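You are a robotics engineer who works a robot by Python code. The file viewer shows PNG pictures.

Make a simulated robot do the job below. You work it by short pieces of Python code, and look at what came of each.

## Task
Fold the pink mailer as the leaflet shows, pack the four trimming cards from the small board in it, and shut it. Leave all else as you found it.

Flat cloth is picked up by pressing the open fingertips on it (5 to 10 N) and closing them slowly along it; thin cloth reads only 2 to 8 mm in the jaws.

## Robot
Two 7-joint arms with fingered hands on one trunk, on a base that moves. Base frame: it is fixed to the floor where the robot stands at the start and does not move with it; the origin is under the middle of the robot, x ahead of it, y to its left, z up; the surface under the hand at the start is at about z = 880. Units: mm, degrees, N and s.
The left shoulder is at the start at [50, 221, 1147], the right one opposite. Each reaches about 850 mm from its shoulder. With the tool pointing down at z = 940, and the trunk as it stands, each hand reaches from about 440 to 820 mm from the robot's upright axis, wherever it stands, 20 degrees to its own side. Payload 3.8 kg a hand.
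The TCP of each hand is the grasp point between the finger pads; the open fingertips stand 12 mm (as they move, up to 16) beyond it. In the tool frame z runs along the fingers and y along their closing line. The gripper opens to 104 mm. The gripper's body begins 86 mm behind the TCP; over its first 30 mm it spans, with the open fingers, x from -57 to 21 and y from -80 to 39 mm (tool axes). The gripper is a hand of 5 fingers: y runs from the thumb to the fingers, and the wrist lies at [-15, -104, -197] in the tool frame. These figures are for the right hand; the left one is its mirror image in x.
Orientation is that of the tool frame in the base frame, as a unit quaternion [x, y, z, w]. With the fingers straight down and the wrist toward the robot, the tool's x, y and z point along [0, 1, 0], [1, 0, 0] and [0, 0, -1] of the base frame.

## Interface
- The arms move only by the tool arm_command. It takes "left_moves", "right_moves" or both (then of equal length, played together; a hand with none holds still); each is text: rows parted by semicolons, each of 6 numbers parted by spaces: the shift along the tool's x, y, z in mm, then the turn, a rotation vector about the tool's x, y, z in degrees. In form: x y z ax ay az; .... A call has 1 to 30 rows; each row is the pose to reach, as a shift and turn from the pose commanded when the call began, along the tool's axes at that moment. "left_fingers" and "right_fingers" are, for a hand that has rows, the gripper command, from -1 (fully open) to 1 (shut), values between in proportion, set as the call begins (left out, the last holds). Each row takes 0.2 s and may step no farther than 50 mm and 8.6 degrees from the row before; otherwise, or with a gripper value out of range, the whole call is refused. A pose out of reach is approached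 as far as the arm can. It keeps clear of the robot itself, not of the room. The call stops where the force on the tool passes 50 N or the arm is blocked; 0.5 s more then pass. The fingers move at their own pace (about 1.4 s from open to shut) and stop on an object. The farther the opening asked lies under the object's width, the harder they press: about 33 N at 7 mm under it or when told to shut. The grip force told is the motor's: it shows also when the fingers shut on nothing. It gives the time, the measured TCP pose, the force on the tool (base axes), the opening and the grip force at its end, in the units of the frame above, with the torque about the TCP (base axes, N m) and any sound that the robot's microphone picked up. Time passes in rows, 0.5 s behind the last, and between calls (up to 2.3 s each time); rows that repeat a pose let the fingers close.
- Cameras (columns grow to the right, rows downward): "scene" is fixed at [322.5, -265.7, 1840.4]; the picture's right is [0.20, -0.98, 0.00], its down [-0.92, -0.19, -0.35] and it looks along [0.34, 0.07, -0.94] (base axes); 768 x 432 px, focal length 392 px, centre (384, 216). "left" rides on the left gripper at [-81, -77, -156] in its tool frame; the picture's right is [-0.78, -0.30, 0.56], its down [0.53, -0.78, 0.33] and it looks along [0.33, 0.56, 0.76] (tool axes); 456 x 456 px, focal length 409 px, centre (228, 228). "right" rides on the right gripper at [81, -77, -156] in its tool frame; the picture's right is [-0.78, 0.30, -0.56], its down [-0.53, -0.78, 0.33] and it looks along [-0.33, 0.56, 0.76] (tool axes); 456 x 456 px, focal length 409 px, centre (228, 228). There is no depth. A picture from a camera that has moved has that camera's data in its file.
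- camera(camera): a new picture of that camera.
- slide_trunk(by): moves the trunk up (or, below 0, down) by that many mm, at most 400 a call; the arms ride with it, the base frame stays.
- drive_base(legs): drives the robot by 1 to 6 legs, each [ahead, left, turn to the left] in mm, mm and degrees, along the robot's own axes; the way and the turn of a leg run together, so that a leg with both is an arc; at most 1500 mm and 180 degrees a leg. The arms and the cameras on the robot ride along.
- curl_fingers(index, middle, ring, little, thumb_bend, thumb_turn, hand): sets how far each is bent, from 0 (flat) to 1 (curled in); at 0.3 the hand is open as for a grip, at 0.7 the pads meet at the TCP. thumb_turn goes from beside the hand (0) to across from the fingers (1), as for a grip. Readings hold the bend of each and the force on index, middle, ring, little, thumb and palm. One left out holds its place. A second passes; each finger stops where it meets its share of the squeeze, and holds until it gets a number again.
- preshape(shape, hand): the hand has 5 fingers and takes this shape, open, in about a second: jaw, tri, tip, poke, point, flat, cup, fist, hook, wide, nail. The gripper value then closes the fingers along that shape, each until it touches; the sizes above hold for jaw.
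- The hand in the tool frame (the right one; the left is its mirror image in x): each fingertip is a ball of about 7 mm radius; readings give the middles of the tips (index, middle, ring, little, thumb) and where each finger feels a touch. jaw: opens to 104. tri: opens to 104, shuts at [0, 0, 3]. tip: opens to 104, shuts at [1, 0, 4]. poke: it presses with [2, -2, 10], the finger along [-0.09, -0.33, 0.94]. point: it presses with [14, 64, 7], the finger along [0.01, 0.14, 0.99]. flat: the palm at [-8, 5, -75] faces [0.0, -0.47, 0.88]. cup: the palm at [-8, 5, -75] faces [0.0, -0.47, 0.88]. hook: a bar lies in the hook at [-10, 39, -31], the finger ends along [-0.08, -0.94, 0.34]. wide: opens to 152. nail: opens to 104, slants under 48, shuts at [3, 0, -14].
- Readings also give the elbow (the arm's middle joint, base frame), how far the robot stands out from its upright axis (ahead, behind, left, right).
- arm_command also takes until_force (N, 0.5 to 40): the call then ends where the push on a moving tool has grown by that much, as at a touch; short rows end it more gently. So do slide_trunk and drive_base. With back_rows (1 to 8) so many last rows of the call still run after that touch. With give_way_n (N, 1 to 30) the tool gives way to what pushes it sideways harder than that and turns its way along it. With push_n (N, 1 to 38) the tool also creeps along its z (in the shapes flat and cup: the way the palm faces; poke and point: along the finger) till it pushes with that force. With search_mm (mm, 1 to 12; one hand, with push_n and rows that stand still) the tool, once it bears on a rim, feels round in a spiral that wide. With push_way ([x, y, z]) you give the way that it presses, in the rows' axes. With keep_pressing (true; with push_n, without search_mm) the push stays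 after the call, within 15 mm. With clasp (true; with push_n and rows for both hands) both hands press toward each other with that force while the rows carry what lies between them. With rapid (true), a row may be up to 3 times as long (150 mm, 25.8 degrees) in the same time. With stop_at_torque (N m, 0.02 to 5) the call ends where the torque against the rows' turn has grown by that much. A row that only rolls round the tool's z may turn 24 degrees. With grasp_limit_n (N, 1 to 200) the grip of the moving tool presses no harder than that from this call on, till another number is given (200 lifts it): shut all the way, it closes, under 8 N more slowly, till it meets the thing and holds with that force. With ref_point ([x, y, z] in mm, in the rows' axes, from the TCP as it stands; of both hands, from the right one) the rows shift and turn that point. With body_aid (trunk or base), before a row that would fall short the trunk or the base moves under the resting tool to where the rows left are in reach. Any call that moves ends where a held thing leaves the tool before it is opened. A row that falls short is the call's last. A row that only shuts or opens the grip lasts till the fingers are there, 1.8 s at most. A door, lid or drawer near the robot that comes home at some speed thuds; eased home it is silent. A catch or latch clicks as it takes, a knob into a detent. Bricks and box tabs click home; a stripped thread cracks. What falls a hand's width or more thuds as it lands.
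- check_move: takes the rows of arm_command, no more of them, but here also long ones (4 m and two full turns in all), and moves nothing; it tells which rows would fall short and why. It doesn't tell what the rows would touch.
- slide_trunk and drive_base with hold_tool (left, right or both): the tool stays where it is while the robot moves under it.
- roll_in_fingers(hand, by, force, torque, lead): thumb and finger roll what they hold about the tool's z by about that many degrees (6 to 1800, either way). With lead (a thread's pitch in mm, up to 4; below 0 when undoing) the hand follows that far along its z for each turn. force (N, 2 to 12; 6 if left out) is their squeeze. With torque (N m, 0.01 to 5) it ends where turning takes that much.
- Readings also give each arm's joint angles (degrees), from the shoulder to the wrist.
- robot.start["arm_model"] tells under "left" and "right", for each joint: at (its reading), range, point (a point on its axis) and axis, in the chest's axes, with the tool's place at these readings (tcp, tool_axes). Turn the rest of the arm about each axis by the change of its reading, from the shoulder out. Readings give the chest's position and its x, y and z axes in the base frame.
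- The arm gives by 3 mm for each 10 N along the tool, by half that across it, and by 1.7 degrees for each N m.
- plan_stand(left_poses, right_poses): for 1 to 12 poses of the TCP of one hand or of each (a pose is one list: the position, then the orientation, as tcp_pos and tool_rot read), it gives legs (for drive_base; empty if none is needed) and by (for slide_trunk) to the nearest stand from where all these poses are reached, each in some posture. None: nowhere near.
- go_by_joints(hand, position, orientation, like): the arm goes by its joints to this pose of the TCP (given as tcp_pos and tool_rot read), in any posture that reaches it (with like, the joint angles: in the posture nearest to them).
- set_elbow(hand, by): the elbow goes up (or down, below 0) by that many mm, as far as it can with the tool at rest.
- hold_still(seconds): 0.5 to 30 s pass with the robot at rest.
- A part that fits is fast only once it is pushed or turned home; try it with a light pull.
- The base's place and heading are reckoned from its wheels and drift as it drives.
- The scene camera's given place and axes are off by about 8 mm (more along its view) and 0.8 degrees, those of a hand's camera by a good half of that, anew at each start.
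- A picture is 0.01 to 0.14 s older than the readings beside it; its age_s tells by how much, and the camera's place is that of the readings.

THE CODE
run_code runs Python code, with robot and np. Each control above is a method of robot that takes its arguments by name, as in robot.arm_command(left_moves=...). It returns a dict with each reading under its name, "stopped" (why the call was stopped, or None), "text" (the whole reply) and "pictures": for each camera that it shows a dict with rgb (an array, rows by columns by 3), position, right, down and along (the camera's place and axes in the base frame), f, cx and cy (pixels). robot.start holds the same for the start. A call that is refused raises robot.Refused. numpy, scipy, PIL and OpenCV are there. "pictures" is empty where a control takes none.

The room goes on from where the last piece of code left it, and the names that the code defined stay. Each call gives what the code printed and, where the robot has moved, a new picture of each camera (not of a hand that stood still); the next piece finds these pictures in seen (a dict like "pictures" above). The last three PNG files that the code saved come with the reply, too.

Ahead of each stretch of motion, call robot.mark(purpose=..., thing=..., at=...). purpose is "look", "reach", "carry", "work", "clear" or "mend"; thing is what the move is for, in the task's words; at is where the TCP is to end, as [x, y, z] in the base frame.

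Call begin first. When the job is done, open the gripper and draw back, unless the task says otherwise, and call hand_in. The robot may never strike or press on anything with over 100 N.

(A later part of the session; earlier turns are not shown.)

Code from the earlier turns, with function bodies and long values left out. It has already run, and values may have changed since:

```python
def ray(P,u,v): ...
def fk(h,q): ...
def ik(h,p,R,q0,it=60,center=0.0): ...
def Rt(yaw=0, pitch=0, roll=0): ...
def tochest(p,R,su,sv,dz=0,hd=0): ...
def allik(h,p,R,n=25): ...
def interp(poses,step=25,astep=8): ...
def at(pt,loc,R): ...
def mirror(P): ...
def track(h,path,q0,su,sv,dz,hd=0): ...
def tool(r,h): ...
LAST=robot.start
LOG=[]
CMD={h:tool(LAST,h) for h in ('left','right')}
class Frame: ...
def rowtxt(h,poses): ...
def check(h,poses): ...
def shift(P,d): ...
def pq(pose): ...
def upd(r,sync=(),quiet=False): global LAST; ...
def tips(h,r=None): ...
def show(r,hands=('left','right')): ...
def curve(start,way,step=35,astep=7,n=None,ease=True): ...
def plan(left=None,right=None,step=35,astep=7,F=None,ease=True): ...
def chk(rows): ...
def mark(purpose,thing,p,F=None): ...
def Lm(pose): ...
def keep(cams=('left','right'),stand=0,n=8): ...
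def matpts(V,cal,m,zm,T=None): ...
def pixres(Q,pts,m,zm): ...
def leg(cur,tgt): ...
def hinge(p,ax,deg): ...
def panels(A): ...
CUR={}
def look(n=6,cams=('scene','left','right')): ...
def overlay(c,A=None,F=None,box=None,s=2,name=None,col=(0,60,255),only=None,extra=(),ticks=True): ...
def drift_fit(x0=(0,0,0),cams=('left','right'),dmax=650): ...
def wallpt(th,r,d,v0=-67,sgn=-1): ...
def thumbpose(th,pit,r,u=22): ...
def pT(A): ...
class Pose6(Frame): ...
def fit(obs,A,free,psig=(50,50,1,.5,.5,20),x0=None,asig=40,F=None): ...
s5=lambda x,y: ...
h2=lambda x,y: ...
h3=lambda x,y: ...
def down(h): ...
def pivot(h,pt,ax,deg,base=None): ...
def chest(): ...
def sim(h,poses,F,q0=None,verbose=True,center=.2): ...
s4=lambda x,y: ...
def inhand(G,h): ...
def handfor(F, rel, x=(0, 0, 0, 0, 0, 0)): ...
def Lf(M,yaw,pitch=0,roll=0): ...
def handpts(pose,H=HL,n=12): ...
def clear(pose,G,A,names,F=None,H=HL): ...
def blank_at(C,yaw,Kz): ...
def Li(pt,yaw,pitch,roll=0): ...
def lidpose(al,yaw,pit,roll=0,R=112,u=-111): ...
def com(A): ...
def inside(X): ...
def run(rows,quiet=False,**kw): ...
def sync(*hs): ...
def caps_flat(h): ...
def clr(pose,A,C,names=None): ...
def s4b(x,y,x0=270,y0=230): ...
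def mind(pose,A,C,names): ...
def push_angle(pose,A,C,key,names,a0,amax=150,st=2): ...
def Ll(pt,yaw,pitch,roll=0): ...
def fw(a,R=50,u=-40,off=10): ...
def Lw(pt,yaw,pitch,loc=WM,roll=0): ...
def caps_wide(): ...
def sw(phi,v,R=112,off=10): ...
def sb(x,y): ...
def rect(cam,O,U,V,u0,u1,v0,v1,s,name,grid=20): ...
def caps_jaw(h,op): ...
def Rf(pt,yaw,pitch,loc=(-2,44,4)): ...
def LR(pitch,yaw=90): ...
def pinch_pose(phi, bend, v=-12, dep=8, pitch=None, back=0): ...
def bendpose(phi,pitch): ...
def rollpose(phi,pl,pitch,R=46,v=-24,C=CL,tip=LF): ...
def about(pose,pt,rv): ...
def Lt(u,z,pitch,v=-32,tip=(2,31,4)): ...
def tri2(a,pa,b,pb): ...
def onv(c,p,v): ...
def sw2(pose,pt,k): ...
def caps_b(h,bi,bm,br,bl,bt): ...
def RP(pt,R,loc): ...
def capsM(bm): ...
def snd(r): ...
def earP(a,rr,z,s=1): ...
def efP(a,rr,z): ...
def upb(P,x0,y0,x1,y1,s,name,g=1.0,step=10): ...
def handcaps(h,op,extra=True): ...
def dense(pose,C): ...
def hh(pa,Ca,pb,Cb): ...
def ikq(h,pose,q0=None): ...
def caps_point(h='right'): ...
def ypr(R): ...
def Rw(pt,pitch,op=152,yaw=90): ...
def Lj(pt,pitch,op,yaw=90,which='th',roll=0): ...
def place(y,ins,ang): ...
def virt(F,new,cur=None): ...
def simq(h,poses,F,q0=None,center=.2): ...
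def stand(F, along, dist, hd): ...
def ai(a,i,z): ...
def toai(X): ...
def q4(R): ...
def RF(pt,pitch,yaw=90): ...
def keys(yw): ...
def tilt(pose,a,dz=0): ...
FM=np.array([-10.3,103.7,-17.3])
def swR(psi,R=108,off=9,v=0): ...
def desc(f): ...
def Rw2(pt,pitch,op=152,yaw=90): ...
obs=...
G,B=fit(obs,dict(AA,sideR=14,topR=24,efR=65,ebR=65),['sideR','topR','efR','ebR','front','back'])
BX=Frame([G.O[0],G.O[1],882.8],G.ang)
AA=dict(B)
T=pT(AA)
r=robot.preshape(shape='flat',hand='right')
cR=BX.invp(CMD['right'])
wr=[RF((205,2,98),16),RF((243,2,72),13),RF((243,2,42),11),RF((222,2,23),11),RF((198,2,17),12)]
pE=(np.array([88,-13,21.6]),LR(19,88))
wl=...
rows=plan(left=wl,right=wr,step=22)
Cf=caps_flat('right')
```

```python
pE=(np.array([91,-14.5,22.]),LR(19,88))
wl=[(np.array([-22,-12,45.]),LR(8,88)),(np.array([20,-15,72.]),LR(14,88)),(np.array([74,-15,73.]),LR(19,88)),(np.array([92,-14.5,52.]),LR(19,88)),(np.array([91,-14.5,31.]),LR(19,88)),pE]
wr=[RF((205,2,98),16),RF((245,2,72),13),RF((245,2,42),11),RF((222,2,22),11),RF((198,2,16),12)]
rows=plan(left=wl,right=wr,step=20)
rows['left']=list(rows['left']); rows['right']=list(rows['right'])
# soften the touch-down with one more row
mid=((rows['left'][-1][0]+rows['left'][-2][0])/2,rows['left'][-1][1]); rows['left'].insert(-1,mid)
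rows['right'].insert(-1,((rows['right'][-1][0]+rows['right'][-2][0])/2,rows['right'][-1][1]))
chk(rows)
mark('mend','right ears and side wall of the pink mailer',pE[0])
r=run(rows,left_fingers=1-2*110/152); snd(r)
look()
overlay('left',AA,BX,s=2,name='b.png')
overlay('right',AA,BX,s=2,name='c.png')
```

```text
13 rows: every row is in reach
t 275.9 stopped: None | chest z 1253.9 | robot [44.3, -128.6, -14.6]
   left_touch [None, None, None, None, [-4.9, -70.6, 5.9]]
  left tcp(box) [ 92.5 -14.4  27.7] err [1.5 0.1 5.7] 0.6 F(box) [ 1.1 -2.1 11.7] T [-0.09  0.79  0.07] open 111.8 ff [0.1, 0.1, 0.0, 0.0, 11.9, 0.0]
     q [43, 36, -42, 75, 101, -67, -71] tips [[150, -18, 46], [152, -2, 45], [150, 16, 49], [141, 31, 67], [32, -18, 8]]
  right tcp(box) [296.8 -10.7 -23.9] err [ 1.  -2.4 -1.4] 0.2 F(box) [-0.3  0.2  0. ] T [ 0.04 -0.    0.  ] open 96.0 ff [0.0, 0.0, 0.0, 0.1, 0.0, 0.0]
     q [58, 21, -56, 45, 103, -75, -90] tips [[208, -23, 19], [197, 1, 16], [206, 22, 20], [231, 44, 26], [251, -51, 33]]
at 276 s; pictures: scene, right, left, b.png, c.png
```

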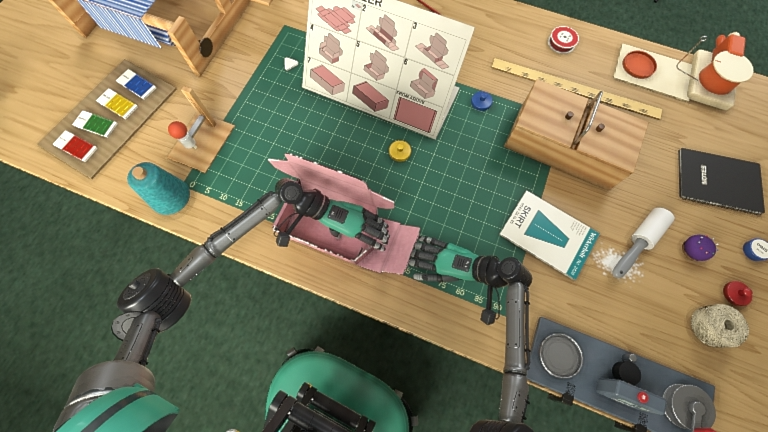

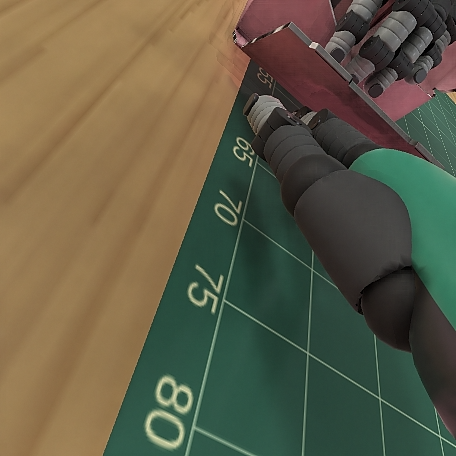

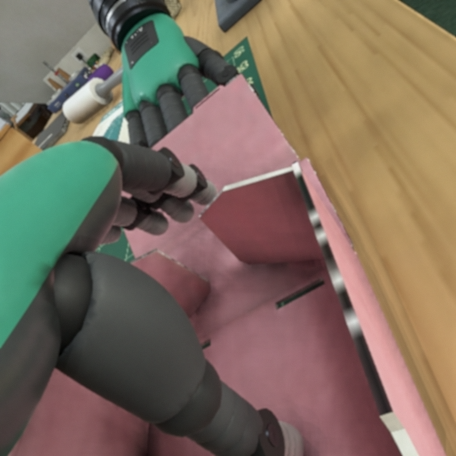

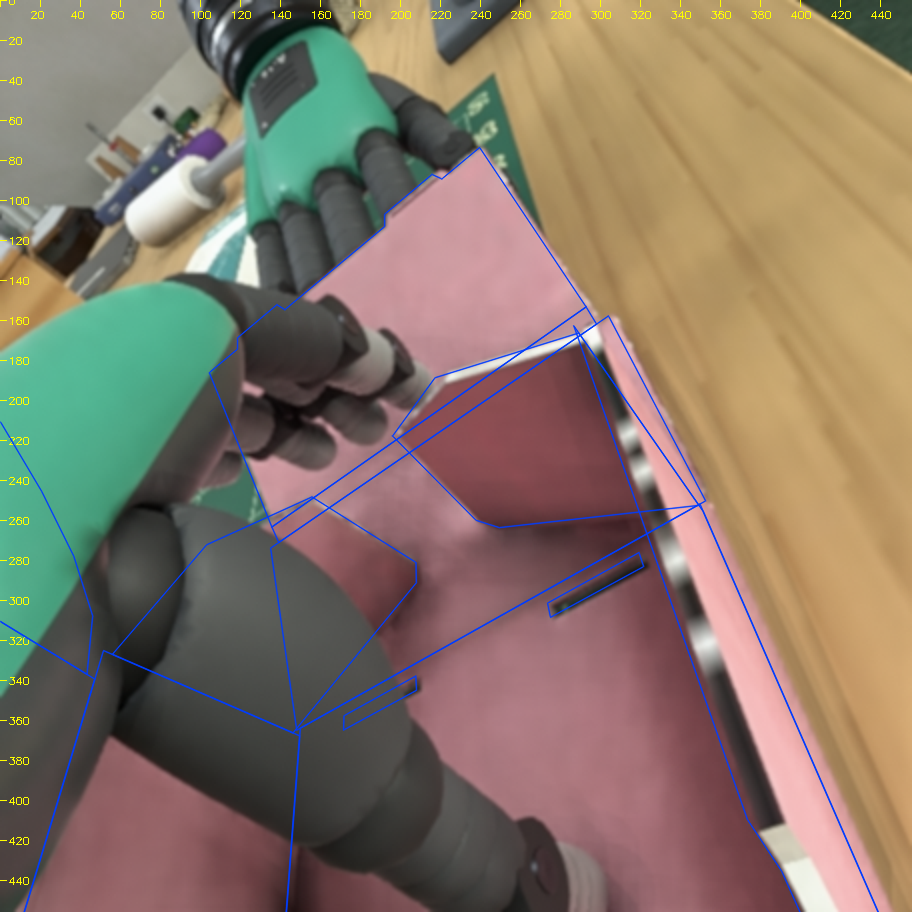

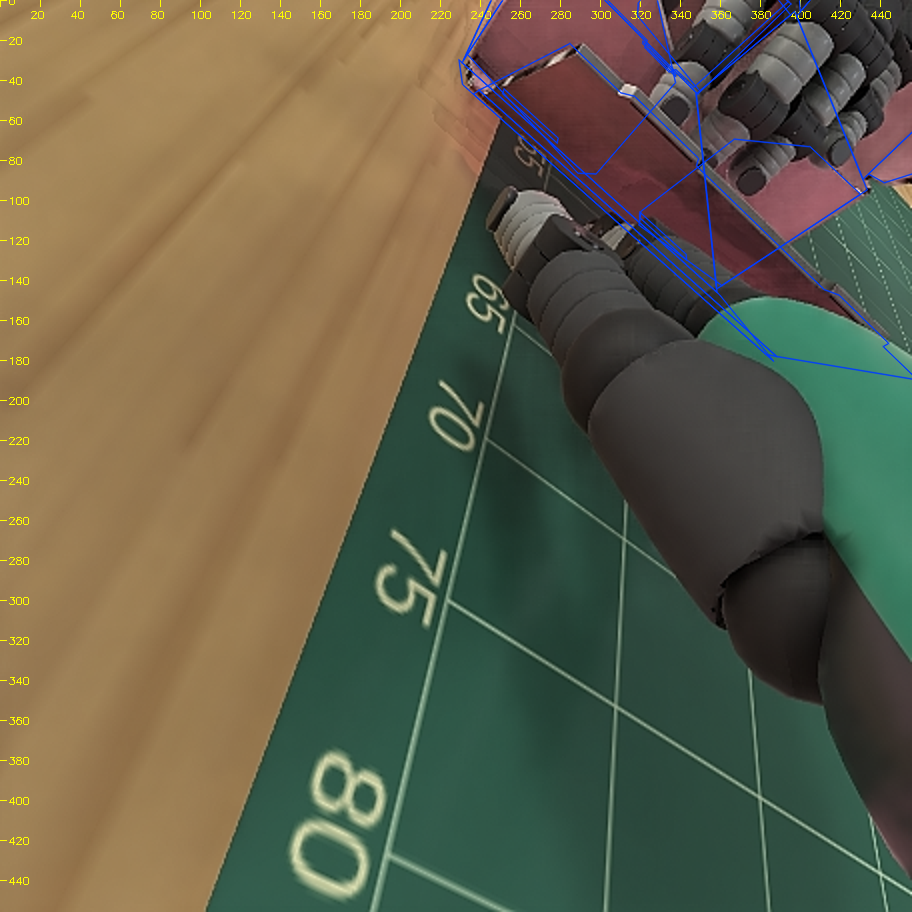

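```python
mark('work','right ears of the pink mailer',pE[0])
r=robot.curl_fingers(hand='left',index=0.73,middle=0.72,ring=0.72,little=0.68); upd(r); snd(r)
print(r['left_bend'])
look()
overlay('left',dict(AA,efR=105,ebR=105),BX,s=2,name='b.png')
```

```text
t 277.2 stopped: None | chest z 1253.9 | robot [44.3, -128.6, -14.6]
   left_mean force [-1.24, -0.94, 11.82]
   left_touch [[-7.3, -2.6, -0.4], None, None, [43.9, 1.1, -15.6], [-3.9, -70.9, 6.9]]
   right_mean force [0.09, -0.07, -0.08]
  left tcp(box) [ 92.4 -15.   28.5] err [ 1.4 -0.5  6.5] 0.5 F(box) [ 1.5 -1.4 11.7] T [-0.15  0.79  0.06] open 52.3 ff [0.6, 0.0, 0.0, 0.5, 11.7, 0.0]
     q [43, 36, -42, 75, 101, -67, -71] tips [[98, -21, 29], [103, -3, 29], [96, 11, 33], [92, 27, 44], [32, -17, 8]]
  right tcp(box) [297.1 -10.8 -23.9] err [ 1.3 -2.5 -1.4] 0.1 F(box) [0.4 0.3 0. ] T [-0.    0.02  0.01] open 96.0 ff [0.0, 0.1, 0.1, 0.0, 0.0, 0.0]
     q [58, 21, -56, 45, 103, -75, -90] tips [[208, -23, 19], [198, 1, 17], [207, 22, 20], [231, 44, 26], [252, -51, 33]]
[0.72, 0.67, 0.71, 0.71, 0.38, 0.99]
at 278 s; pictures: scene, left, b.png
```

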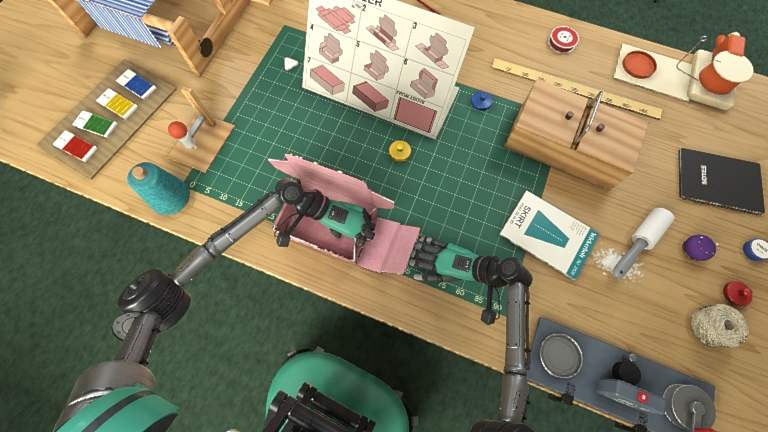

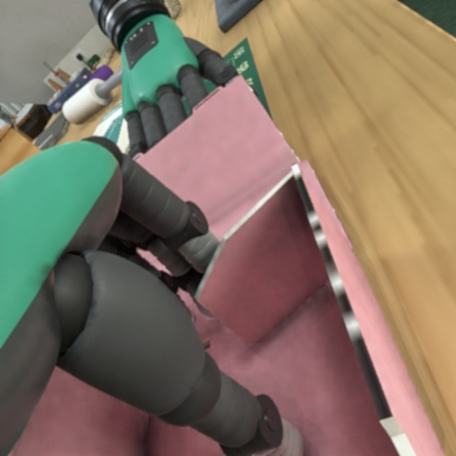

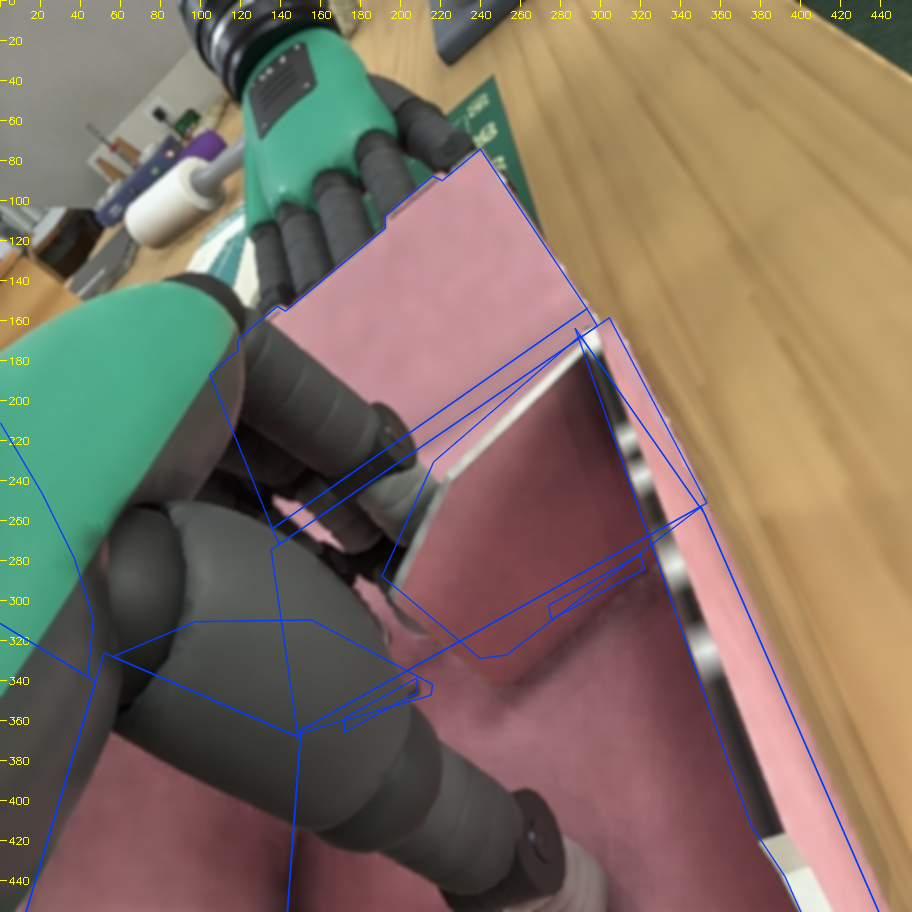

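```python
AA.update(efR=110,ebR=115)
pl=BX.invp(tool(LAST,'left')); Cl=caps_b('left',0.72,0.67,0.71,0.71,0.38)
for psi in (60,70,75,80,85,90):
    out=[]
    for k in (22,10,0):
        m=clr(pl,dict(AA,sideR=psi,topR=k),Cl,['sideR','topR','innR'])
        out.append(sorted([(float(v.split()[0]),kk,v) for kk,v in m.items()])[0])
    print(psi,out)
print(swR(40,66,8.5),swR(80,58,8.5))
```

```text
60 [(5.0, 'i', '5 sideR@1.0'), (5.0, 'i', '5 sideR@1.0'), (5.0, 'i', '5 sideR@1.0')]
70 [(-6.0, 'i', '-6 innR@2.0'), (-5.0, 'i', '-5 innR@2.0'), (-4.0, 'i', '-4 topR@2.0')]
75 [(-9.0, 'i', '-9 innR@2.1'), (-9.0, 'i', '-9 topR@2.0'), (-9.0, 'i', '-9 topR@2.0')]
80 [(-9.0, 'i', '-9 innR@2.4'), (-9.0, 'i', '-9 innR@2.2'), (-9.0, 'i', '-9 innR@2.1')]
85 [(-10.0, 'i', '-10 innR@2.8'), (-10.0, 'i', '-10 innR@2.5'), (-9.0, 'i', '-9 innR@2.4')]
90 [(-14.0, 'b', '-14 innR@0.1'), (-10.0, 'i', '-10 innR@2.8'), (-10.0, 'i', '-10 innR@2.6')]
(np.float64(163.02262792818814), 0, np.float64(32.912604472800275)) (np.float64(125.44246020528573), 0, np.float64(52.64284016453916))
at 278 s; pictures: none, as the robot has not moved
```

```python
print(Cl['i'],Cl['m'])
print((pl[0]+Cl['i'][0]@pl[1].T).round(), (pl[0]+Cl['m'][0]@pl[1].T).round())
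P=CUR['left']
for px in [(190,222),(198,212),(125,165)]:
    dvec=ray(P,*px); o=np.array(P['position'])
    dd=dvec[1] if isinstance(dvec,tuple) else dvec
    ob=BX.inv(o); db=BX.inv(o+dd)-ob
    t=(-21-ob[1])/db[1]; print(px,(ob+t*db).round(1))
upb(CUR['right'],260,0,456,160,5,'c.png')
```

```text
(array([[ -6.  ,   7.  ,   4.  ],
       [ -6.48,  30.86,  -7.79],
       [ -7.04,  44.8 , -25.6 ],
       [ -8.  ,  28.  , -68.  ]]), [7, 8, 9, 10]) (array([[ 11.  ,  10.93,   4.  ],
       [ 10.76,  33.25,  -8.96],
       [ 10.48,  45.84, -27.27],
       [ 10.  ,  28.  , -68.  ]]), [7, 8, 9, 10])
[[101. -21.  27.]
 [119. -21.  46.]
 [127. -21.  67.]
 [ 98. -23. 102.]] [[104.  -4.  28.]
 [121.  -3.  48.]
 [127.  -3.  69.]
 [ 97.  -5. 102.]]
(190, 222) [113.8 -21.   61.7]
(198, 212) [126.4 -21.   56. ]
(125, 165) [115.4 -21.   99.6]
at 278 s; pictures: c.png
```

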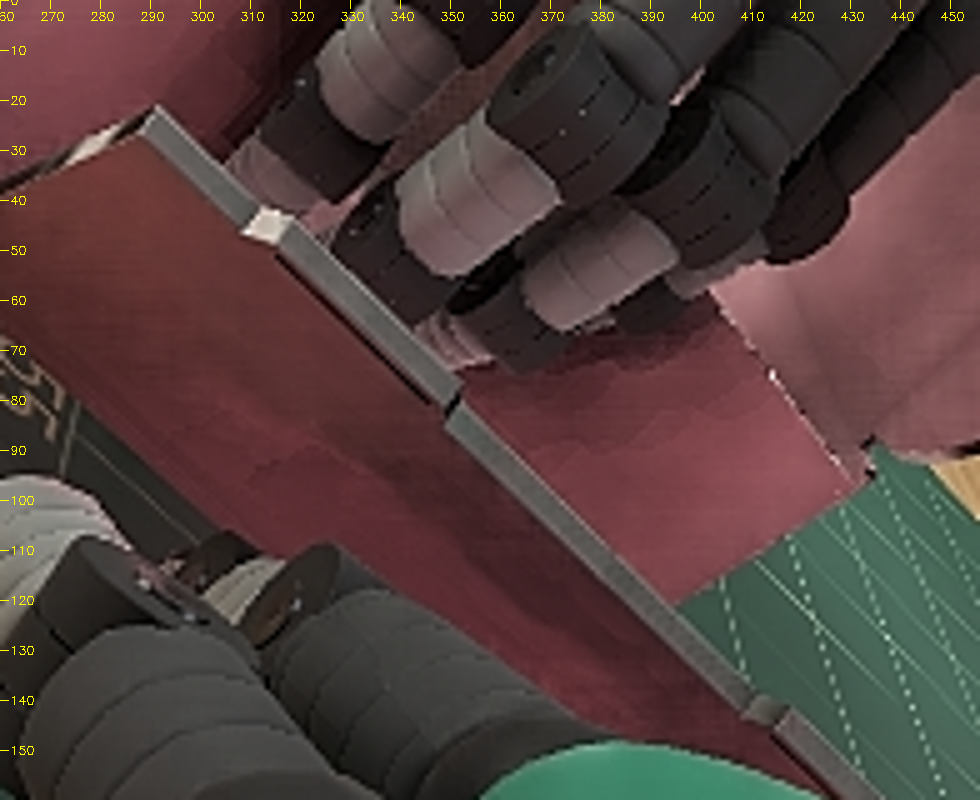

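```python
def arc(psi,R,off=8.5,v=2):
    a=np.radians(psi); return (108+R*np.cos(a)+off*np.sin(a),v,-1+R*np.sin(a)-off*np.cos(a))
wr=[RF((184,2,17),12),RF(arc(28,68),13),RF(arc(42,63),14),RF(arc(58,59),15),RF(arc(70,57),15),RF(arc(80,56),15)]
cL=BX.invp(CMD['left'])
th=cL[0]+cL[1]@np.array([0.2,-61.5,-0.5])
pL=(None,LR(28,88)); pL=(th-pL[1]@np.array([0.2,-61.5,-0.5]),pL[1])
rr=plan(right=wr,step=11)['right']; n=len(rr)
ll=[]
for i in range(n):
    f_=np.clip((i+1-3)/(n-5),0,1); f_=f_*f_*(3-2*f_)
    R_=LR(19+9*f_,88); ll.append(BX.w((th-R_@np.array([0.2,-61.5,-0.5]),R_)))
rows={'left':ll,'right':list(rr)}
chk(rows)
print([(BX.invp(p)[0]+BX.invp(p)[1]@FM).round().tolist() for p in rr]); print(BX.invp(ll[0])[0],BX.invp(ll[-1])[0],cL[0])
mark('work','right side wall of the pink mailer',wr[-1][0])
r=run(rows); snd(r)
look()
overlay('left',dict(AA,sideR=78,topR=10),BX,s=2,name='b.png')
overlay('right',dict(AA,sideR=78,topR=10),BX,s=2,name='c.png')
```

```text
9 rows: every row is in reach
[[193.0, 2.0, 16.0], [183.0, 2.0, 17.0], [174.0, 2.0, 22.0], [166.0, 2.0, 29.0], [158.0, 2.0, 37.0], [150.0, 2.0, 43.0], [141.0, 2.0, 47.0], [131.0, 2.0, 51.0], [126.0, 2.0, 53.0]]
[ 91.  -14.5  22. ] [ 87.23 -14.63  30.88] [ 91.  -14.5  22. ]
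t 279.8 stopped: None | chest z 1253.9 | robot [44.3, -128.6, -14.6]
   left_touch [[-6.4, -6.8, -2.1], [9.9, 43.2, -26.9], None, [40.3, -2.8, -16.8], [-4.6, -69.8, 5.4]]
   right_touch [None, [-9.6, 112.0, -16.4], None, None, None]
  left tcp(box) [ 87.6 -15.1  37.1] err [ 0.4 -0.5  6.2] 0.8 F(box) [-0.6 -2.1 15.9] T [-0.17  0.89  0.09] open 44.9 ff [0.5, 0.7, 0.0, 0.5, 15.2, 0.1]
     q [39, 35, -36, 72, 109, -68, -79] tips [[86, -20, 36], [89, -5, 38], [89, 12, 41], [81, 22, 52], [34, -18, 8]]
  right tcp(box) [221.3 -10.7   9. ] err [-0.5 -2.4 -0.1] 0.2 F(box) [ 2.5 -0.1 -0.7] T [-0.02 -0.   -0.07] open 96.0 ff [0.0, 2.7, 0.1, 0.0, 0.0, 0.1]
     q [58, 17, -55, 51, 102, -72, -82] tips [[135, -23, 57], [127, 1, 54], [133, 22, 58], [158, 44, 63], [179, -51, 69]]
at 280 s; pictures: scene, right, left, b.png, c.png
```

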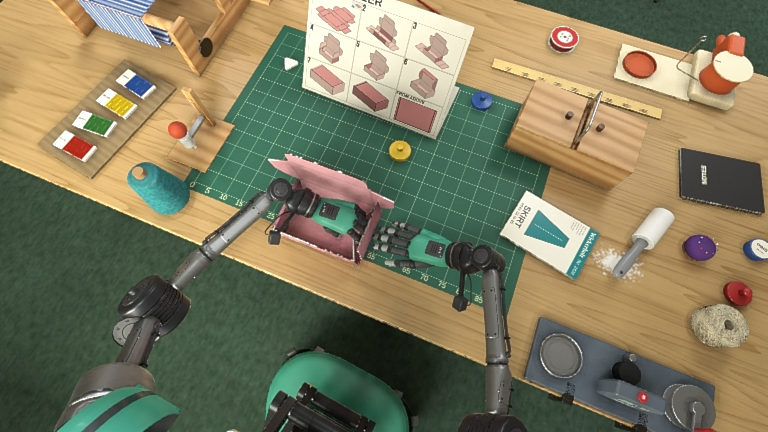

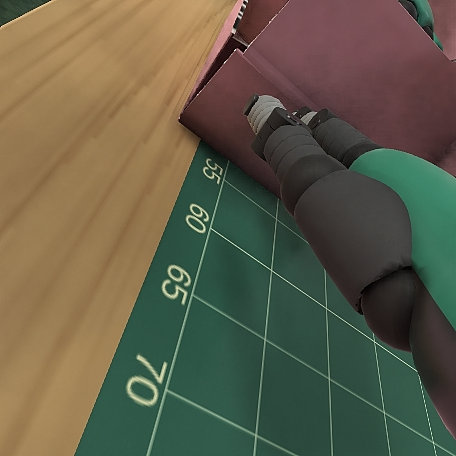

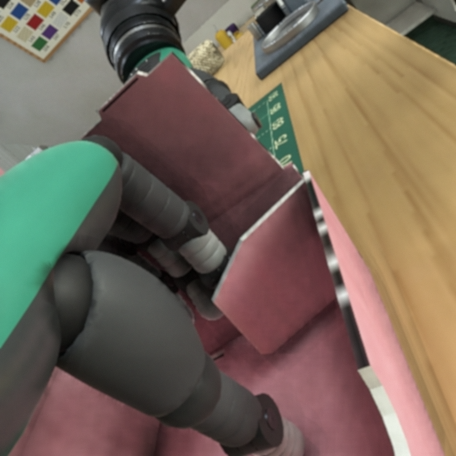

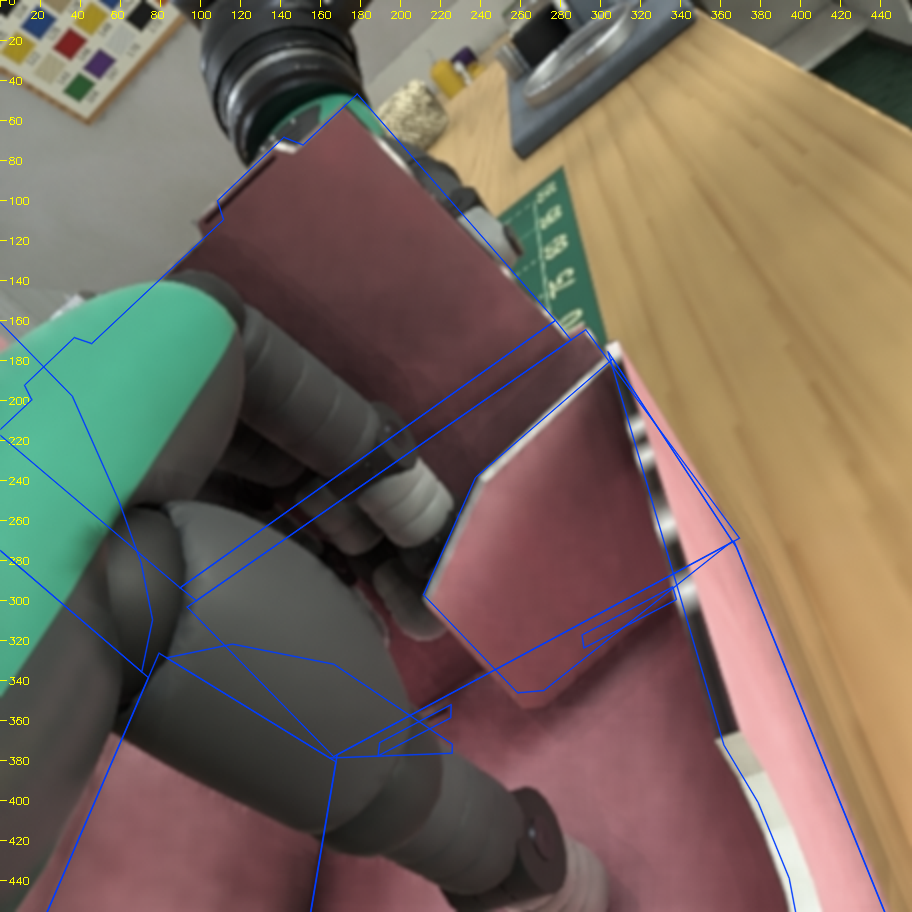

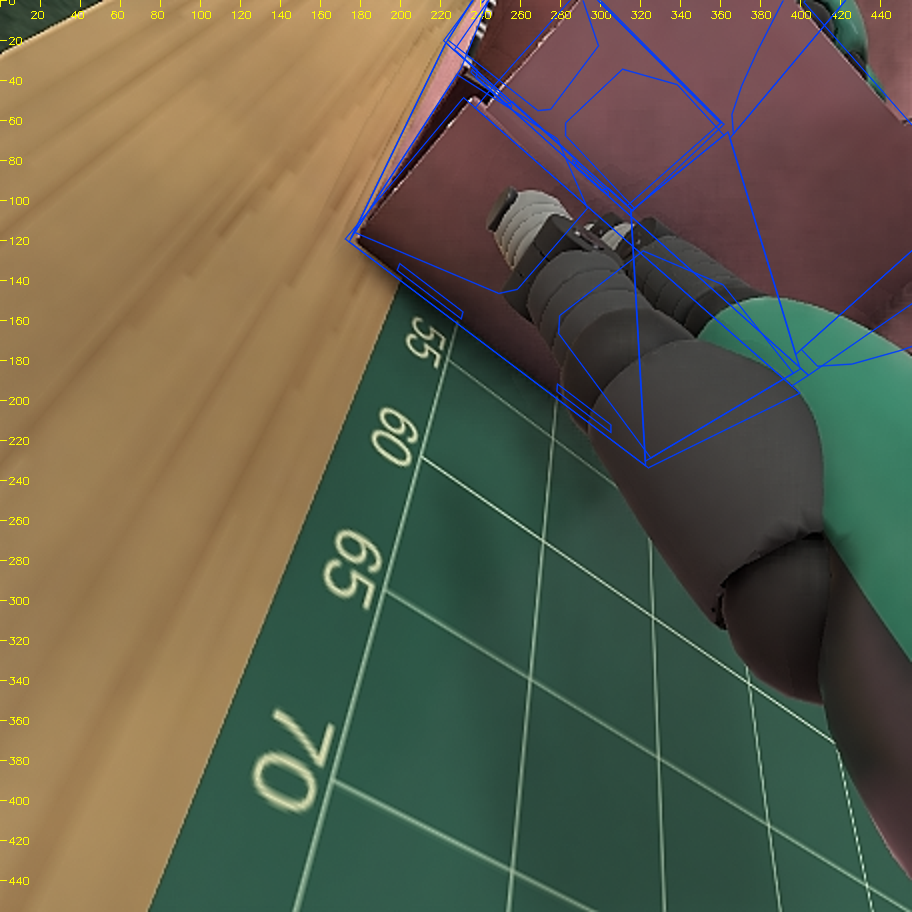

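```python
wr=[RF(arc(66,59),14),RF(arc(50,66),11),RF((175,2,37),8)]
rr=list(plan(right=wr,step=14)['right'])
print(len(rr),[(BX.invp(p)[0]+BX.invp(p)[1]@FM).round().tolist() for p in rr])
loc=np.array([0.2,-61.5,-0.5])
ll=[]
for p_ in (28,27,24,21,19.5,19):
    R_=LR(p_,88); ll.append(BX.w((th+np.array([0,0,1.5])*(28-p_)/9-R_@loc,R_)))
for q,p_ in [((91,-14.5,33),19),((90,-14.5,52),18),((84,-15,72),16),((70,-15,82),14)]:
    ll.append(BX.w((np.array(q,float),LR(p_,88))))
rr=(rr+[rr[-1]]*20)[:len(ll)]
rows={'left':ll,'right':rr}
chk(rows)
mark('clear','right ears of the pink mailer',(70,-15,82))
r=run(rows,left_fingers=1-2*106/152); snd(r)
look()
A_=dict(AA,sideR=33,topR=20,efR=80,ebR=80)
overlay('left',A_,BX,s=2,name='b.png')
overlay('right',A_,BX,s=2,name='c.png')
```

```text
5 [[132.0, 2.0, 51.0], [145.0, 2.0, 48.0], [157.0, 2.0, 44.0], [169.0, 2.0, 40.0], [175.0, 2.0, 37.0]]
10 rows: every row is in reach
t 283.0 stopped: None | chest z 1253.7 | robot [44.3, -128.6, -14.6]
  left tcp(box) [ 70.7 -14.2  80.4] err [ 0.7  0.8 -1.6] 0.5 F(box) [-0.1 -0.   0.3] T [-0.01  0.03  0.03] open 107.0 ff [0.0, 0.1, 0.0, 0.0, 0.0, 0.1]
     q [47, 41, -42, 82, 100, -71, -63] tips [[130, -18, 93], [130, -1, 91], [128, 15, 96], [121, 31, 114], [10, -18, 65]]
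  right tcp(box) [274.5  -9.    3.7] err [-0.8 -0.7 -1.7] 0.4 F(box) [ 0.3 -0.5  0.5] T [0.03 0.03 0.  ] open 96.0 ff [0.1, 0.0, 0.0, 0.0, 0.0, 0.1]
     q [59, 21, -56, 53, 98, -75, -80] tips [[183, -21, 40], [174, 2, 32], [181, 24, 40], [205, 46, 49], [225, -49, 58]]
at 283 s; pictures: scene, right, left, b.png, c.png
```

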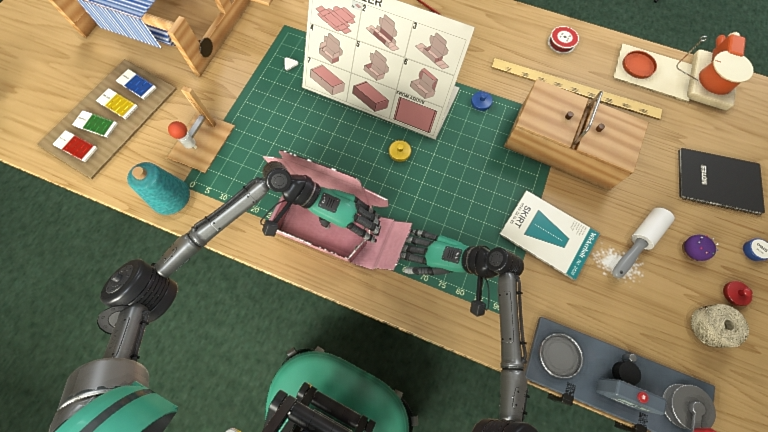

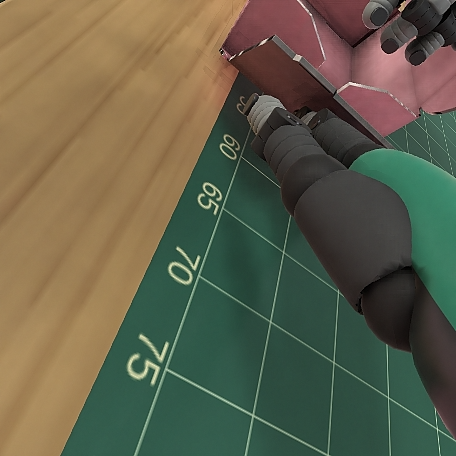

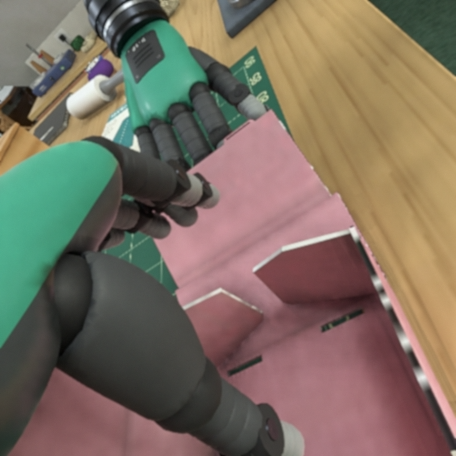

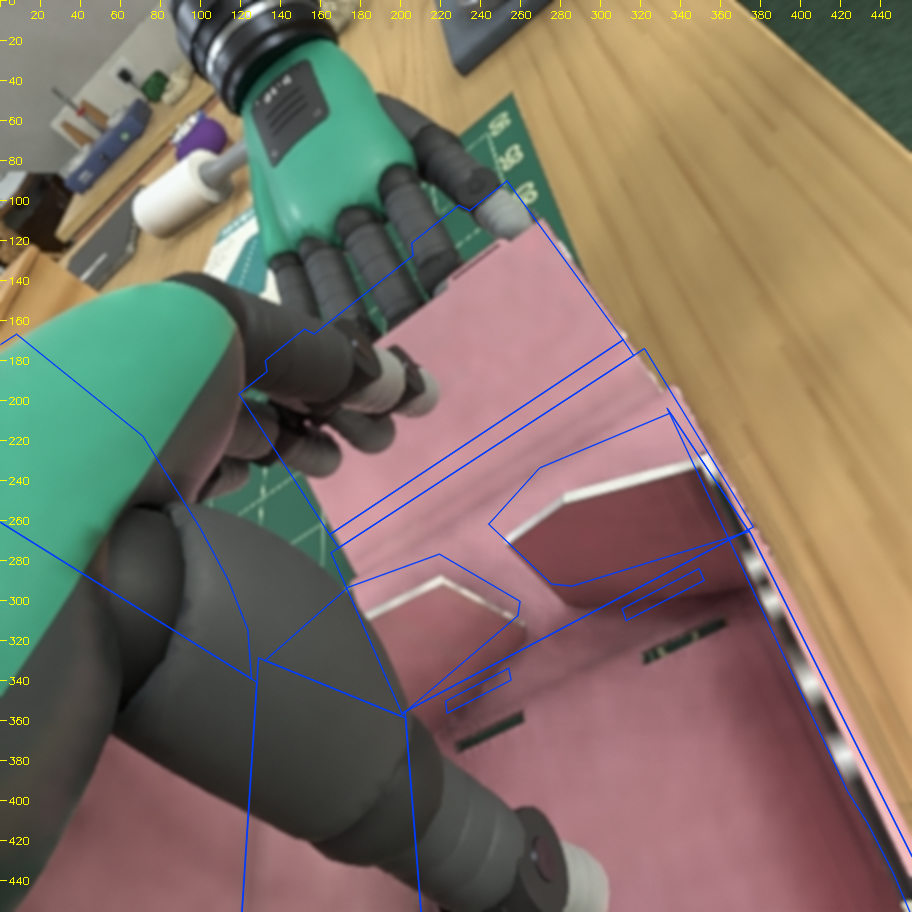

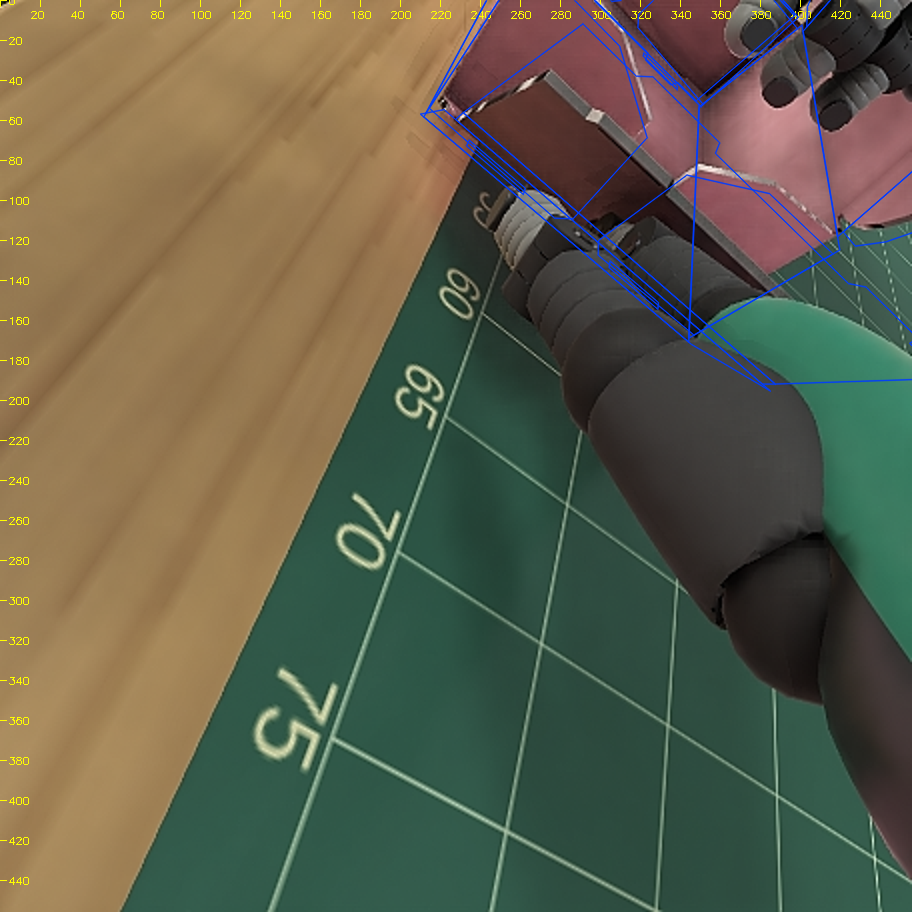

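```python
upb(CUR['left'],150,90,400,400,3,'a.png')
upb(CUR['right'],205,0,435,170,4,'b.png')
upb(CUR['scene'],320,190,430,290,8,'c.png')
```

```text
at 283 s; pictures: a.png, b.png, c.png
```

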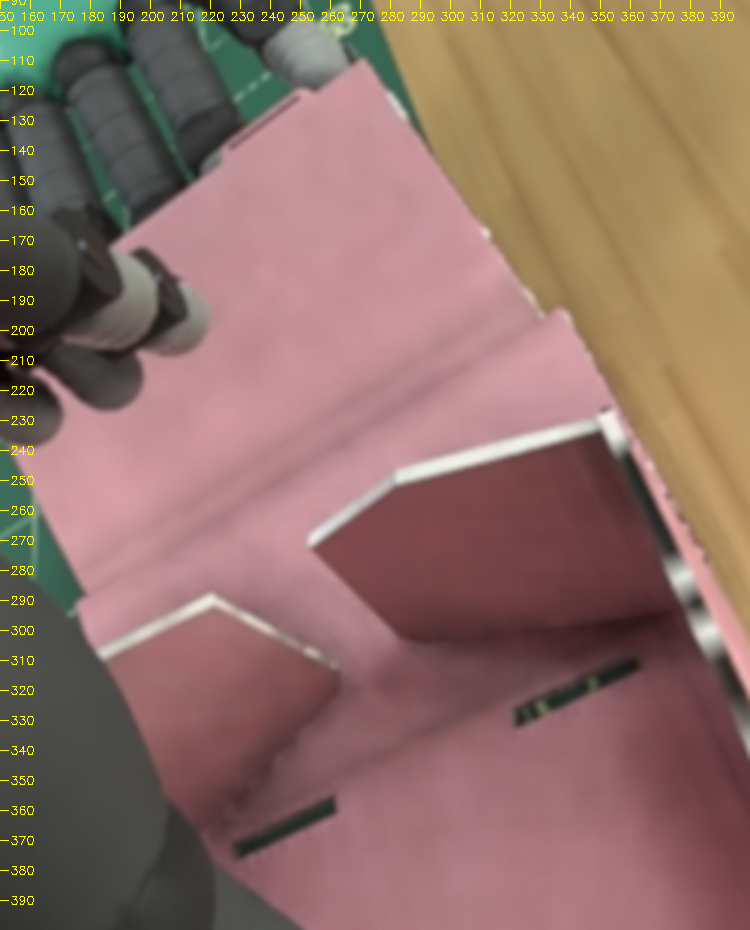

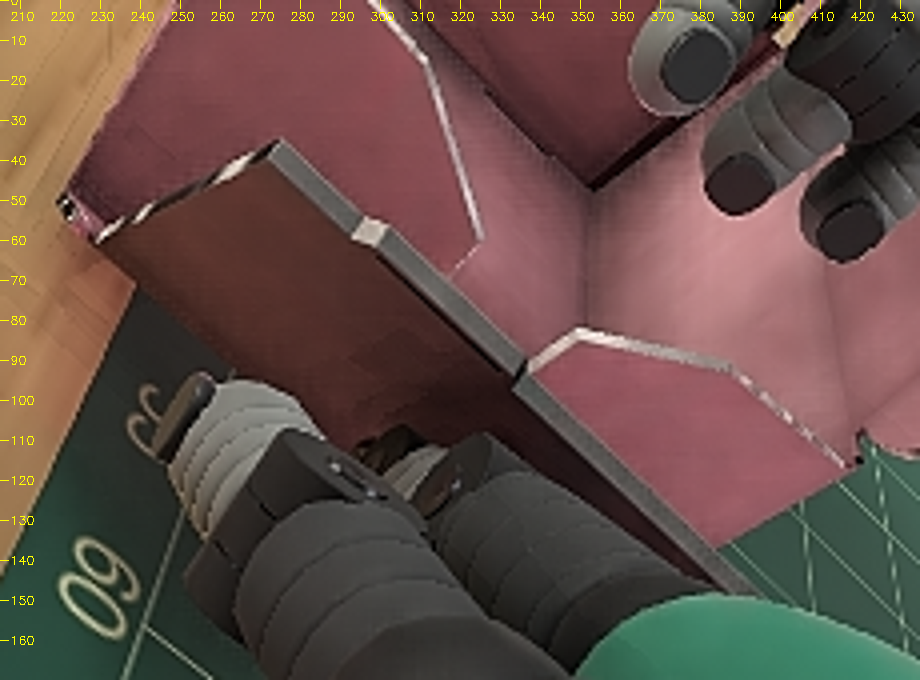

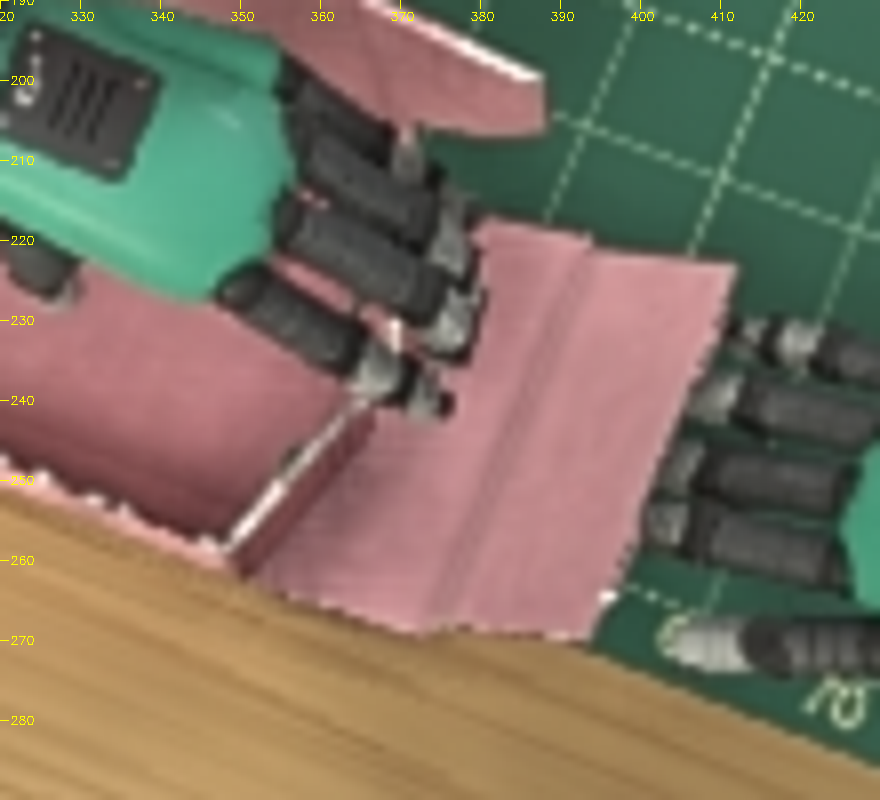

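```python
obs=[('left',(282,248.5),'efR',(143,-126.5,-1.2)),('left',(253.5,270),'efR',(168,-112,-1.2)),('left',(352,231),'efR',(105.5,-128,-1.2)),
('left',(362.5,311),'floor',(101.75,-49)),('left',(321.5,329.5),'floor',(101.75,-22)),('left',(261.5,357.5),'floor',(101.75,22)),('left',(228.5,374),'floor',(101.75,49)),
('left',(270.5,109.5),'innR',(240,-62)),('left',(338,193),'sideR',(172,-68.5)),('left',(175.5,290.5),'sideR',(172,68.5)),('left',(220.5,290),'ebR',(168,112,-1.2)),('left',(184,308),'ebR',(143,126.5,-1.2)),
('right',(311,15),'efR',(143,-126.5,-1.2)),('right',(325,59.5),'efR',(168,-112,-1.2)),('right',(350,83),'ebR',(168,112,-1.2)),('right',(388,92),'ebR',(143,126.5,-1.2)),('right',(418,117),'ebR',(105.5,128,-1.2)),
('right',(273.5,37),'innR',(240,-62,-1.2)),('right',(297,58),'innR',(241.7,-46,-1.2)),('right',(335,93.5),'innR',(241.7,-24,-1.2)),
('scene',(412,223),'innR',(240,62)),('scene',(393,270),'innR',(240,-62)),('scene',(394,219.5),'sideR',(172,68.5)),('scene',(372.5,269.5),'sideR',(172,-68.5))]
G,B=fit(obs,dict(AA,sideR=28,topR=20,efR=75,ebR=75),['sideR','topR','efR','ebR','front','back'])
print(G.O,G.ang,BX.inv(G.O))
BX=Frame([G.O[0],G.O[1],882.8],G.ang); AA=dict(B)
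T=pT(AA)
for pn,q in [('innR',(240,0,-1.2)),('sideR',(172,0,-1.2)),('efR',(163,-69.5,-1.2)),('ebR',(163,69.5,-1.2))]: print(pn,(T[pn]@np.array([*q,1]))[:3])
print(np.array([BX.inv(t) for t in tips('right')]).round(1))
print(BX.invp(CMD['left'])[0],BX.invp(CMD['right'])[0])
```

```text
pose [-16.2   0.1  -1.2  -0.1  -0.1  -0.4] {'sideR': '24.8±1.0', 'topR': '21.0±1.7', 'efR': '74.1±0.9', 'ebR': '73.5±0.9', 'front': '84.5±0.5', 'back': '84.3±0.6'} res [-2.3 -0.8 -1.7  1.  -1.7 -3.  -0.2 -0.5 -0.3  0.7 -0.5  1.7 -0.8  1.3 -0.8 -0.4 -1.6  0.3 -0.3  1.9 -1.7 -0.4 -9.2  1.9 -2.8 -1.5 -3.5 -0.1 -3.5
  0.6 -2.4 -0.8 -3.3  0.5 -6.1 -3.2 -1.8 -0.3 -4.3 -2.5  1.1 -3.1  2.  -1.2  0.4 -0.3  3.3 -0.6]
[608.34 -49.74 881.62] -9.132275023660604 [-16.16   0.14  -1.18]
innR [214.33   0.    74.82]
sideR [166.58   0.    25.8 ]
efR [122.4  -12.52   7.78]
ebR [122.97  12.72   7.92]
[[199.2 -19.8  39.8]
 [190.1   3.   32.3]
 [196.9  25.1  40.3]
 [220.5  47.3  48.6]
 [241.6 -47.5  57.6]]
[ 86.27 -14.47  82.  ] [291.5   -6.19   5.44]
at 283 s; pictures: none, as the robot has not moved
```

```python
pA=(np.array([-31,-11,6.]),LR(6,88))
wl=[(np.array([40,-14,80.]),LR(11,88)),(np.array([-8,-12,62.]),LR(8,88)),(np.array([-28,-11,30.]),LR(6,88)),(np.array([-31,-11,15.]),LR(6,88)),pA]
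ll=list(plan(left=wl,step=20)['left'])
ll.insert(-1,((ll[-1][0]+ll[-2][0])/2,ll[-1][1]))
n=len(ll)
cR=CMD['right']
rr=[cR]*(n-3)+[BX.w(RF((187,2,35),8)),BX.w(RF((184,2,32),9)),BX.w(RF((181,2,30),10)),BX.w(RF((177,2,31),11)),BX.w(RF((173,2,37),12))]
ll=ll+[ll[-1]]*2
rows={'left':ll,'right':rr}
chk(rows)
for i,pl in enumerate(ll):
    a=BX.invp(pl); op=max(24,106-(i+1)*0.2*74)
    m=clr(a,AA,handcaps('left',min(op,104)),['sideL','innL','topL','front','back','lid','wingL','wingR','tuck','efR','ebR'])
    print(i,a[0].round(),int(op),sorted([(float(v.split()[0]),k,v) for k,v in m.items()])[:2])
print(BX.invp(cR)[0]+BX.invp(cR)[1]@FM, LAST['right_fingertips'][1])
```

```text
13 rows: every row is in reach
0 [ 77. -14.  82.] 91 [(13.0, 'w', '13 tuck@1.0'), (17.0, 'b2', '17 tuck@1.0')]
1 [ 59. -14.  81.] 76 [(13.0, 'w', '13 tuck@0.9'), (17.0, 'b2', '17 tuck@1.0')]
2 [ 42. -14.  80.] 61 [(13.0, 'w', '13 tuck@0.8'), (16.0, 'b2', '16 tuck@1.0')]
3 [ 24. -13.  77.] 46 [(13.0, 'w', '13 tuck@0.6'), (16.0, 'b2', '16 lid@1.0')]
4 [  7. -13.  71.] 32 [(14.0, 'w', '14 tuck@0.5'), (16.0, 'b2', '16 lid@1.0')]
5 [ -8. -12.  62.] 24 [(15.0, 'w', '15 tuck@0.4'), (16.0, 'b2', '16 lid@1.0')]
6 [-20. -11.  48.] 24 [(17.0, 'b2', '17 lid@1.0'), (17.0, 'w', '17 tuck@0.2')]
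7 [-27. -11.  32.] 24 [(18.0, 'w', '18 wingL@0.4'), (19.0, 'b2', '19 lid@1.0')]
8 [-31. -11.  15.] 24 [(15.0, 'w', '15 wingL@0.6'), (16.0, 'e', '16 innL@0.0')]
9 [-31. -11.  10.] 24 [(14.0, 'w', '14 wingL@0.6'), (15.0, 'e', '15 innL@0.0')]
10 [-31. -11.   6.] 24 [(13.0, 'w', '13 wingL@0.8'), (15.0, 'e', '15 innL@0.0')]
11 [-31. -11.   6.] 24 [(13.0, 'w', '13 wingL@0.8'), (15.0, 'e', '15 innL@0.0')]
12 [-31. -11.   6.] 24 [(13.0, 'w', '13 wingL@0.8'), (15.0, 'e', '15 innL@0.0')]
[191.14   3.34  37.  ] [-10.9, 103.4, -14.9]
at 283 s; pictures: scene
```

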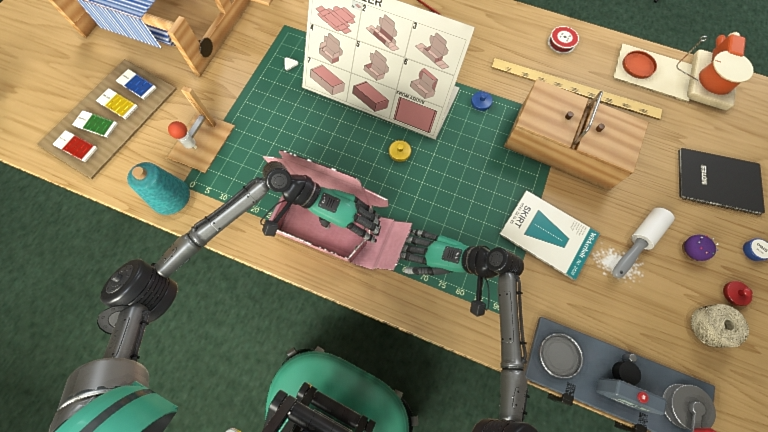

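```python
mark('work','floor and right side wall of the pink mailer',pA[0])
r=run(rows,left_fingers=1-2*24/152); snd(r)
look()
A_=dict(AA,sideR=32,topR=24,efR=79,ebR=79)
overlay('left',A_,BX,s=2,name='b.png')
overlay('right',A_,BX,s=2,name='c.png')
```

```text
t 286.1 stopped: None | chest z 1254.1 | robot [44.3, -128.7, -14.6]
   left_touch [None, None, None, None, [-5.0, -19.1, 10.9]]
   right_touch [None, [-7.0, 107.9, -13.9], [-29.1, 104.5, -22.0], None, None]
  left tcp(box) [-29.4 -10.1  12.5] err [1.6 0.9 6.5] 0.5 F(box) [ 1.  -1.3 18.8] T [-0.12  0.3   0.08] open 23.6 ff [0.0, 0.1, 0.0, 0.0, 18.6, 0.0]
     q [45, 46, -41, 71, 100, -76, -77] tips [[-10, -15, 11], [-10, 1, 10], [-11, 18, 14], [-10, 34, 27], [-45, -12, 8]]
  right tcp(box) [272.6 -11.5  -2.1] err [ 1.8 -3.2 -0.6] 0.4 F(box) [ 2.4 -0.8 -1.1] T [ 0.01 -0.06 -0.04] open 96.0 ff [0.0, 2.9, 0.7, 0.0, 0.0, 0.1]
     q [58, 20, -57, 52, 102, -72, -82] tips [[184, -23, 40], [177, -1, 31], [182, 21, 40], [206, 43, 48], [227, -52, 55]]
at 286 s; pictures: scene, right, left, b.png, c.png
```

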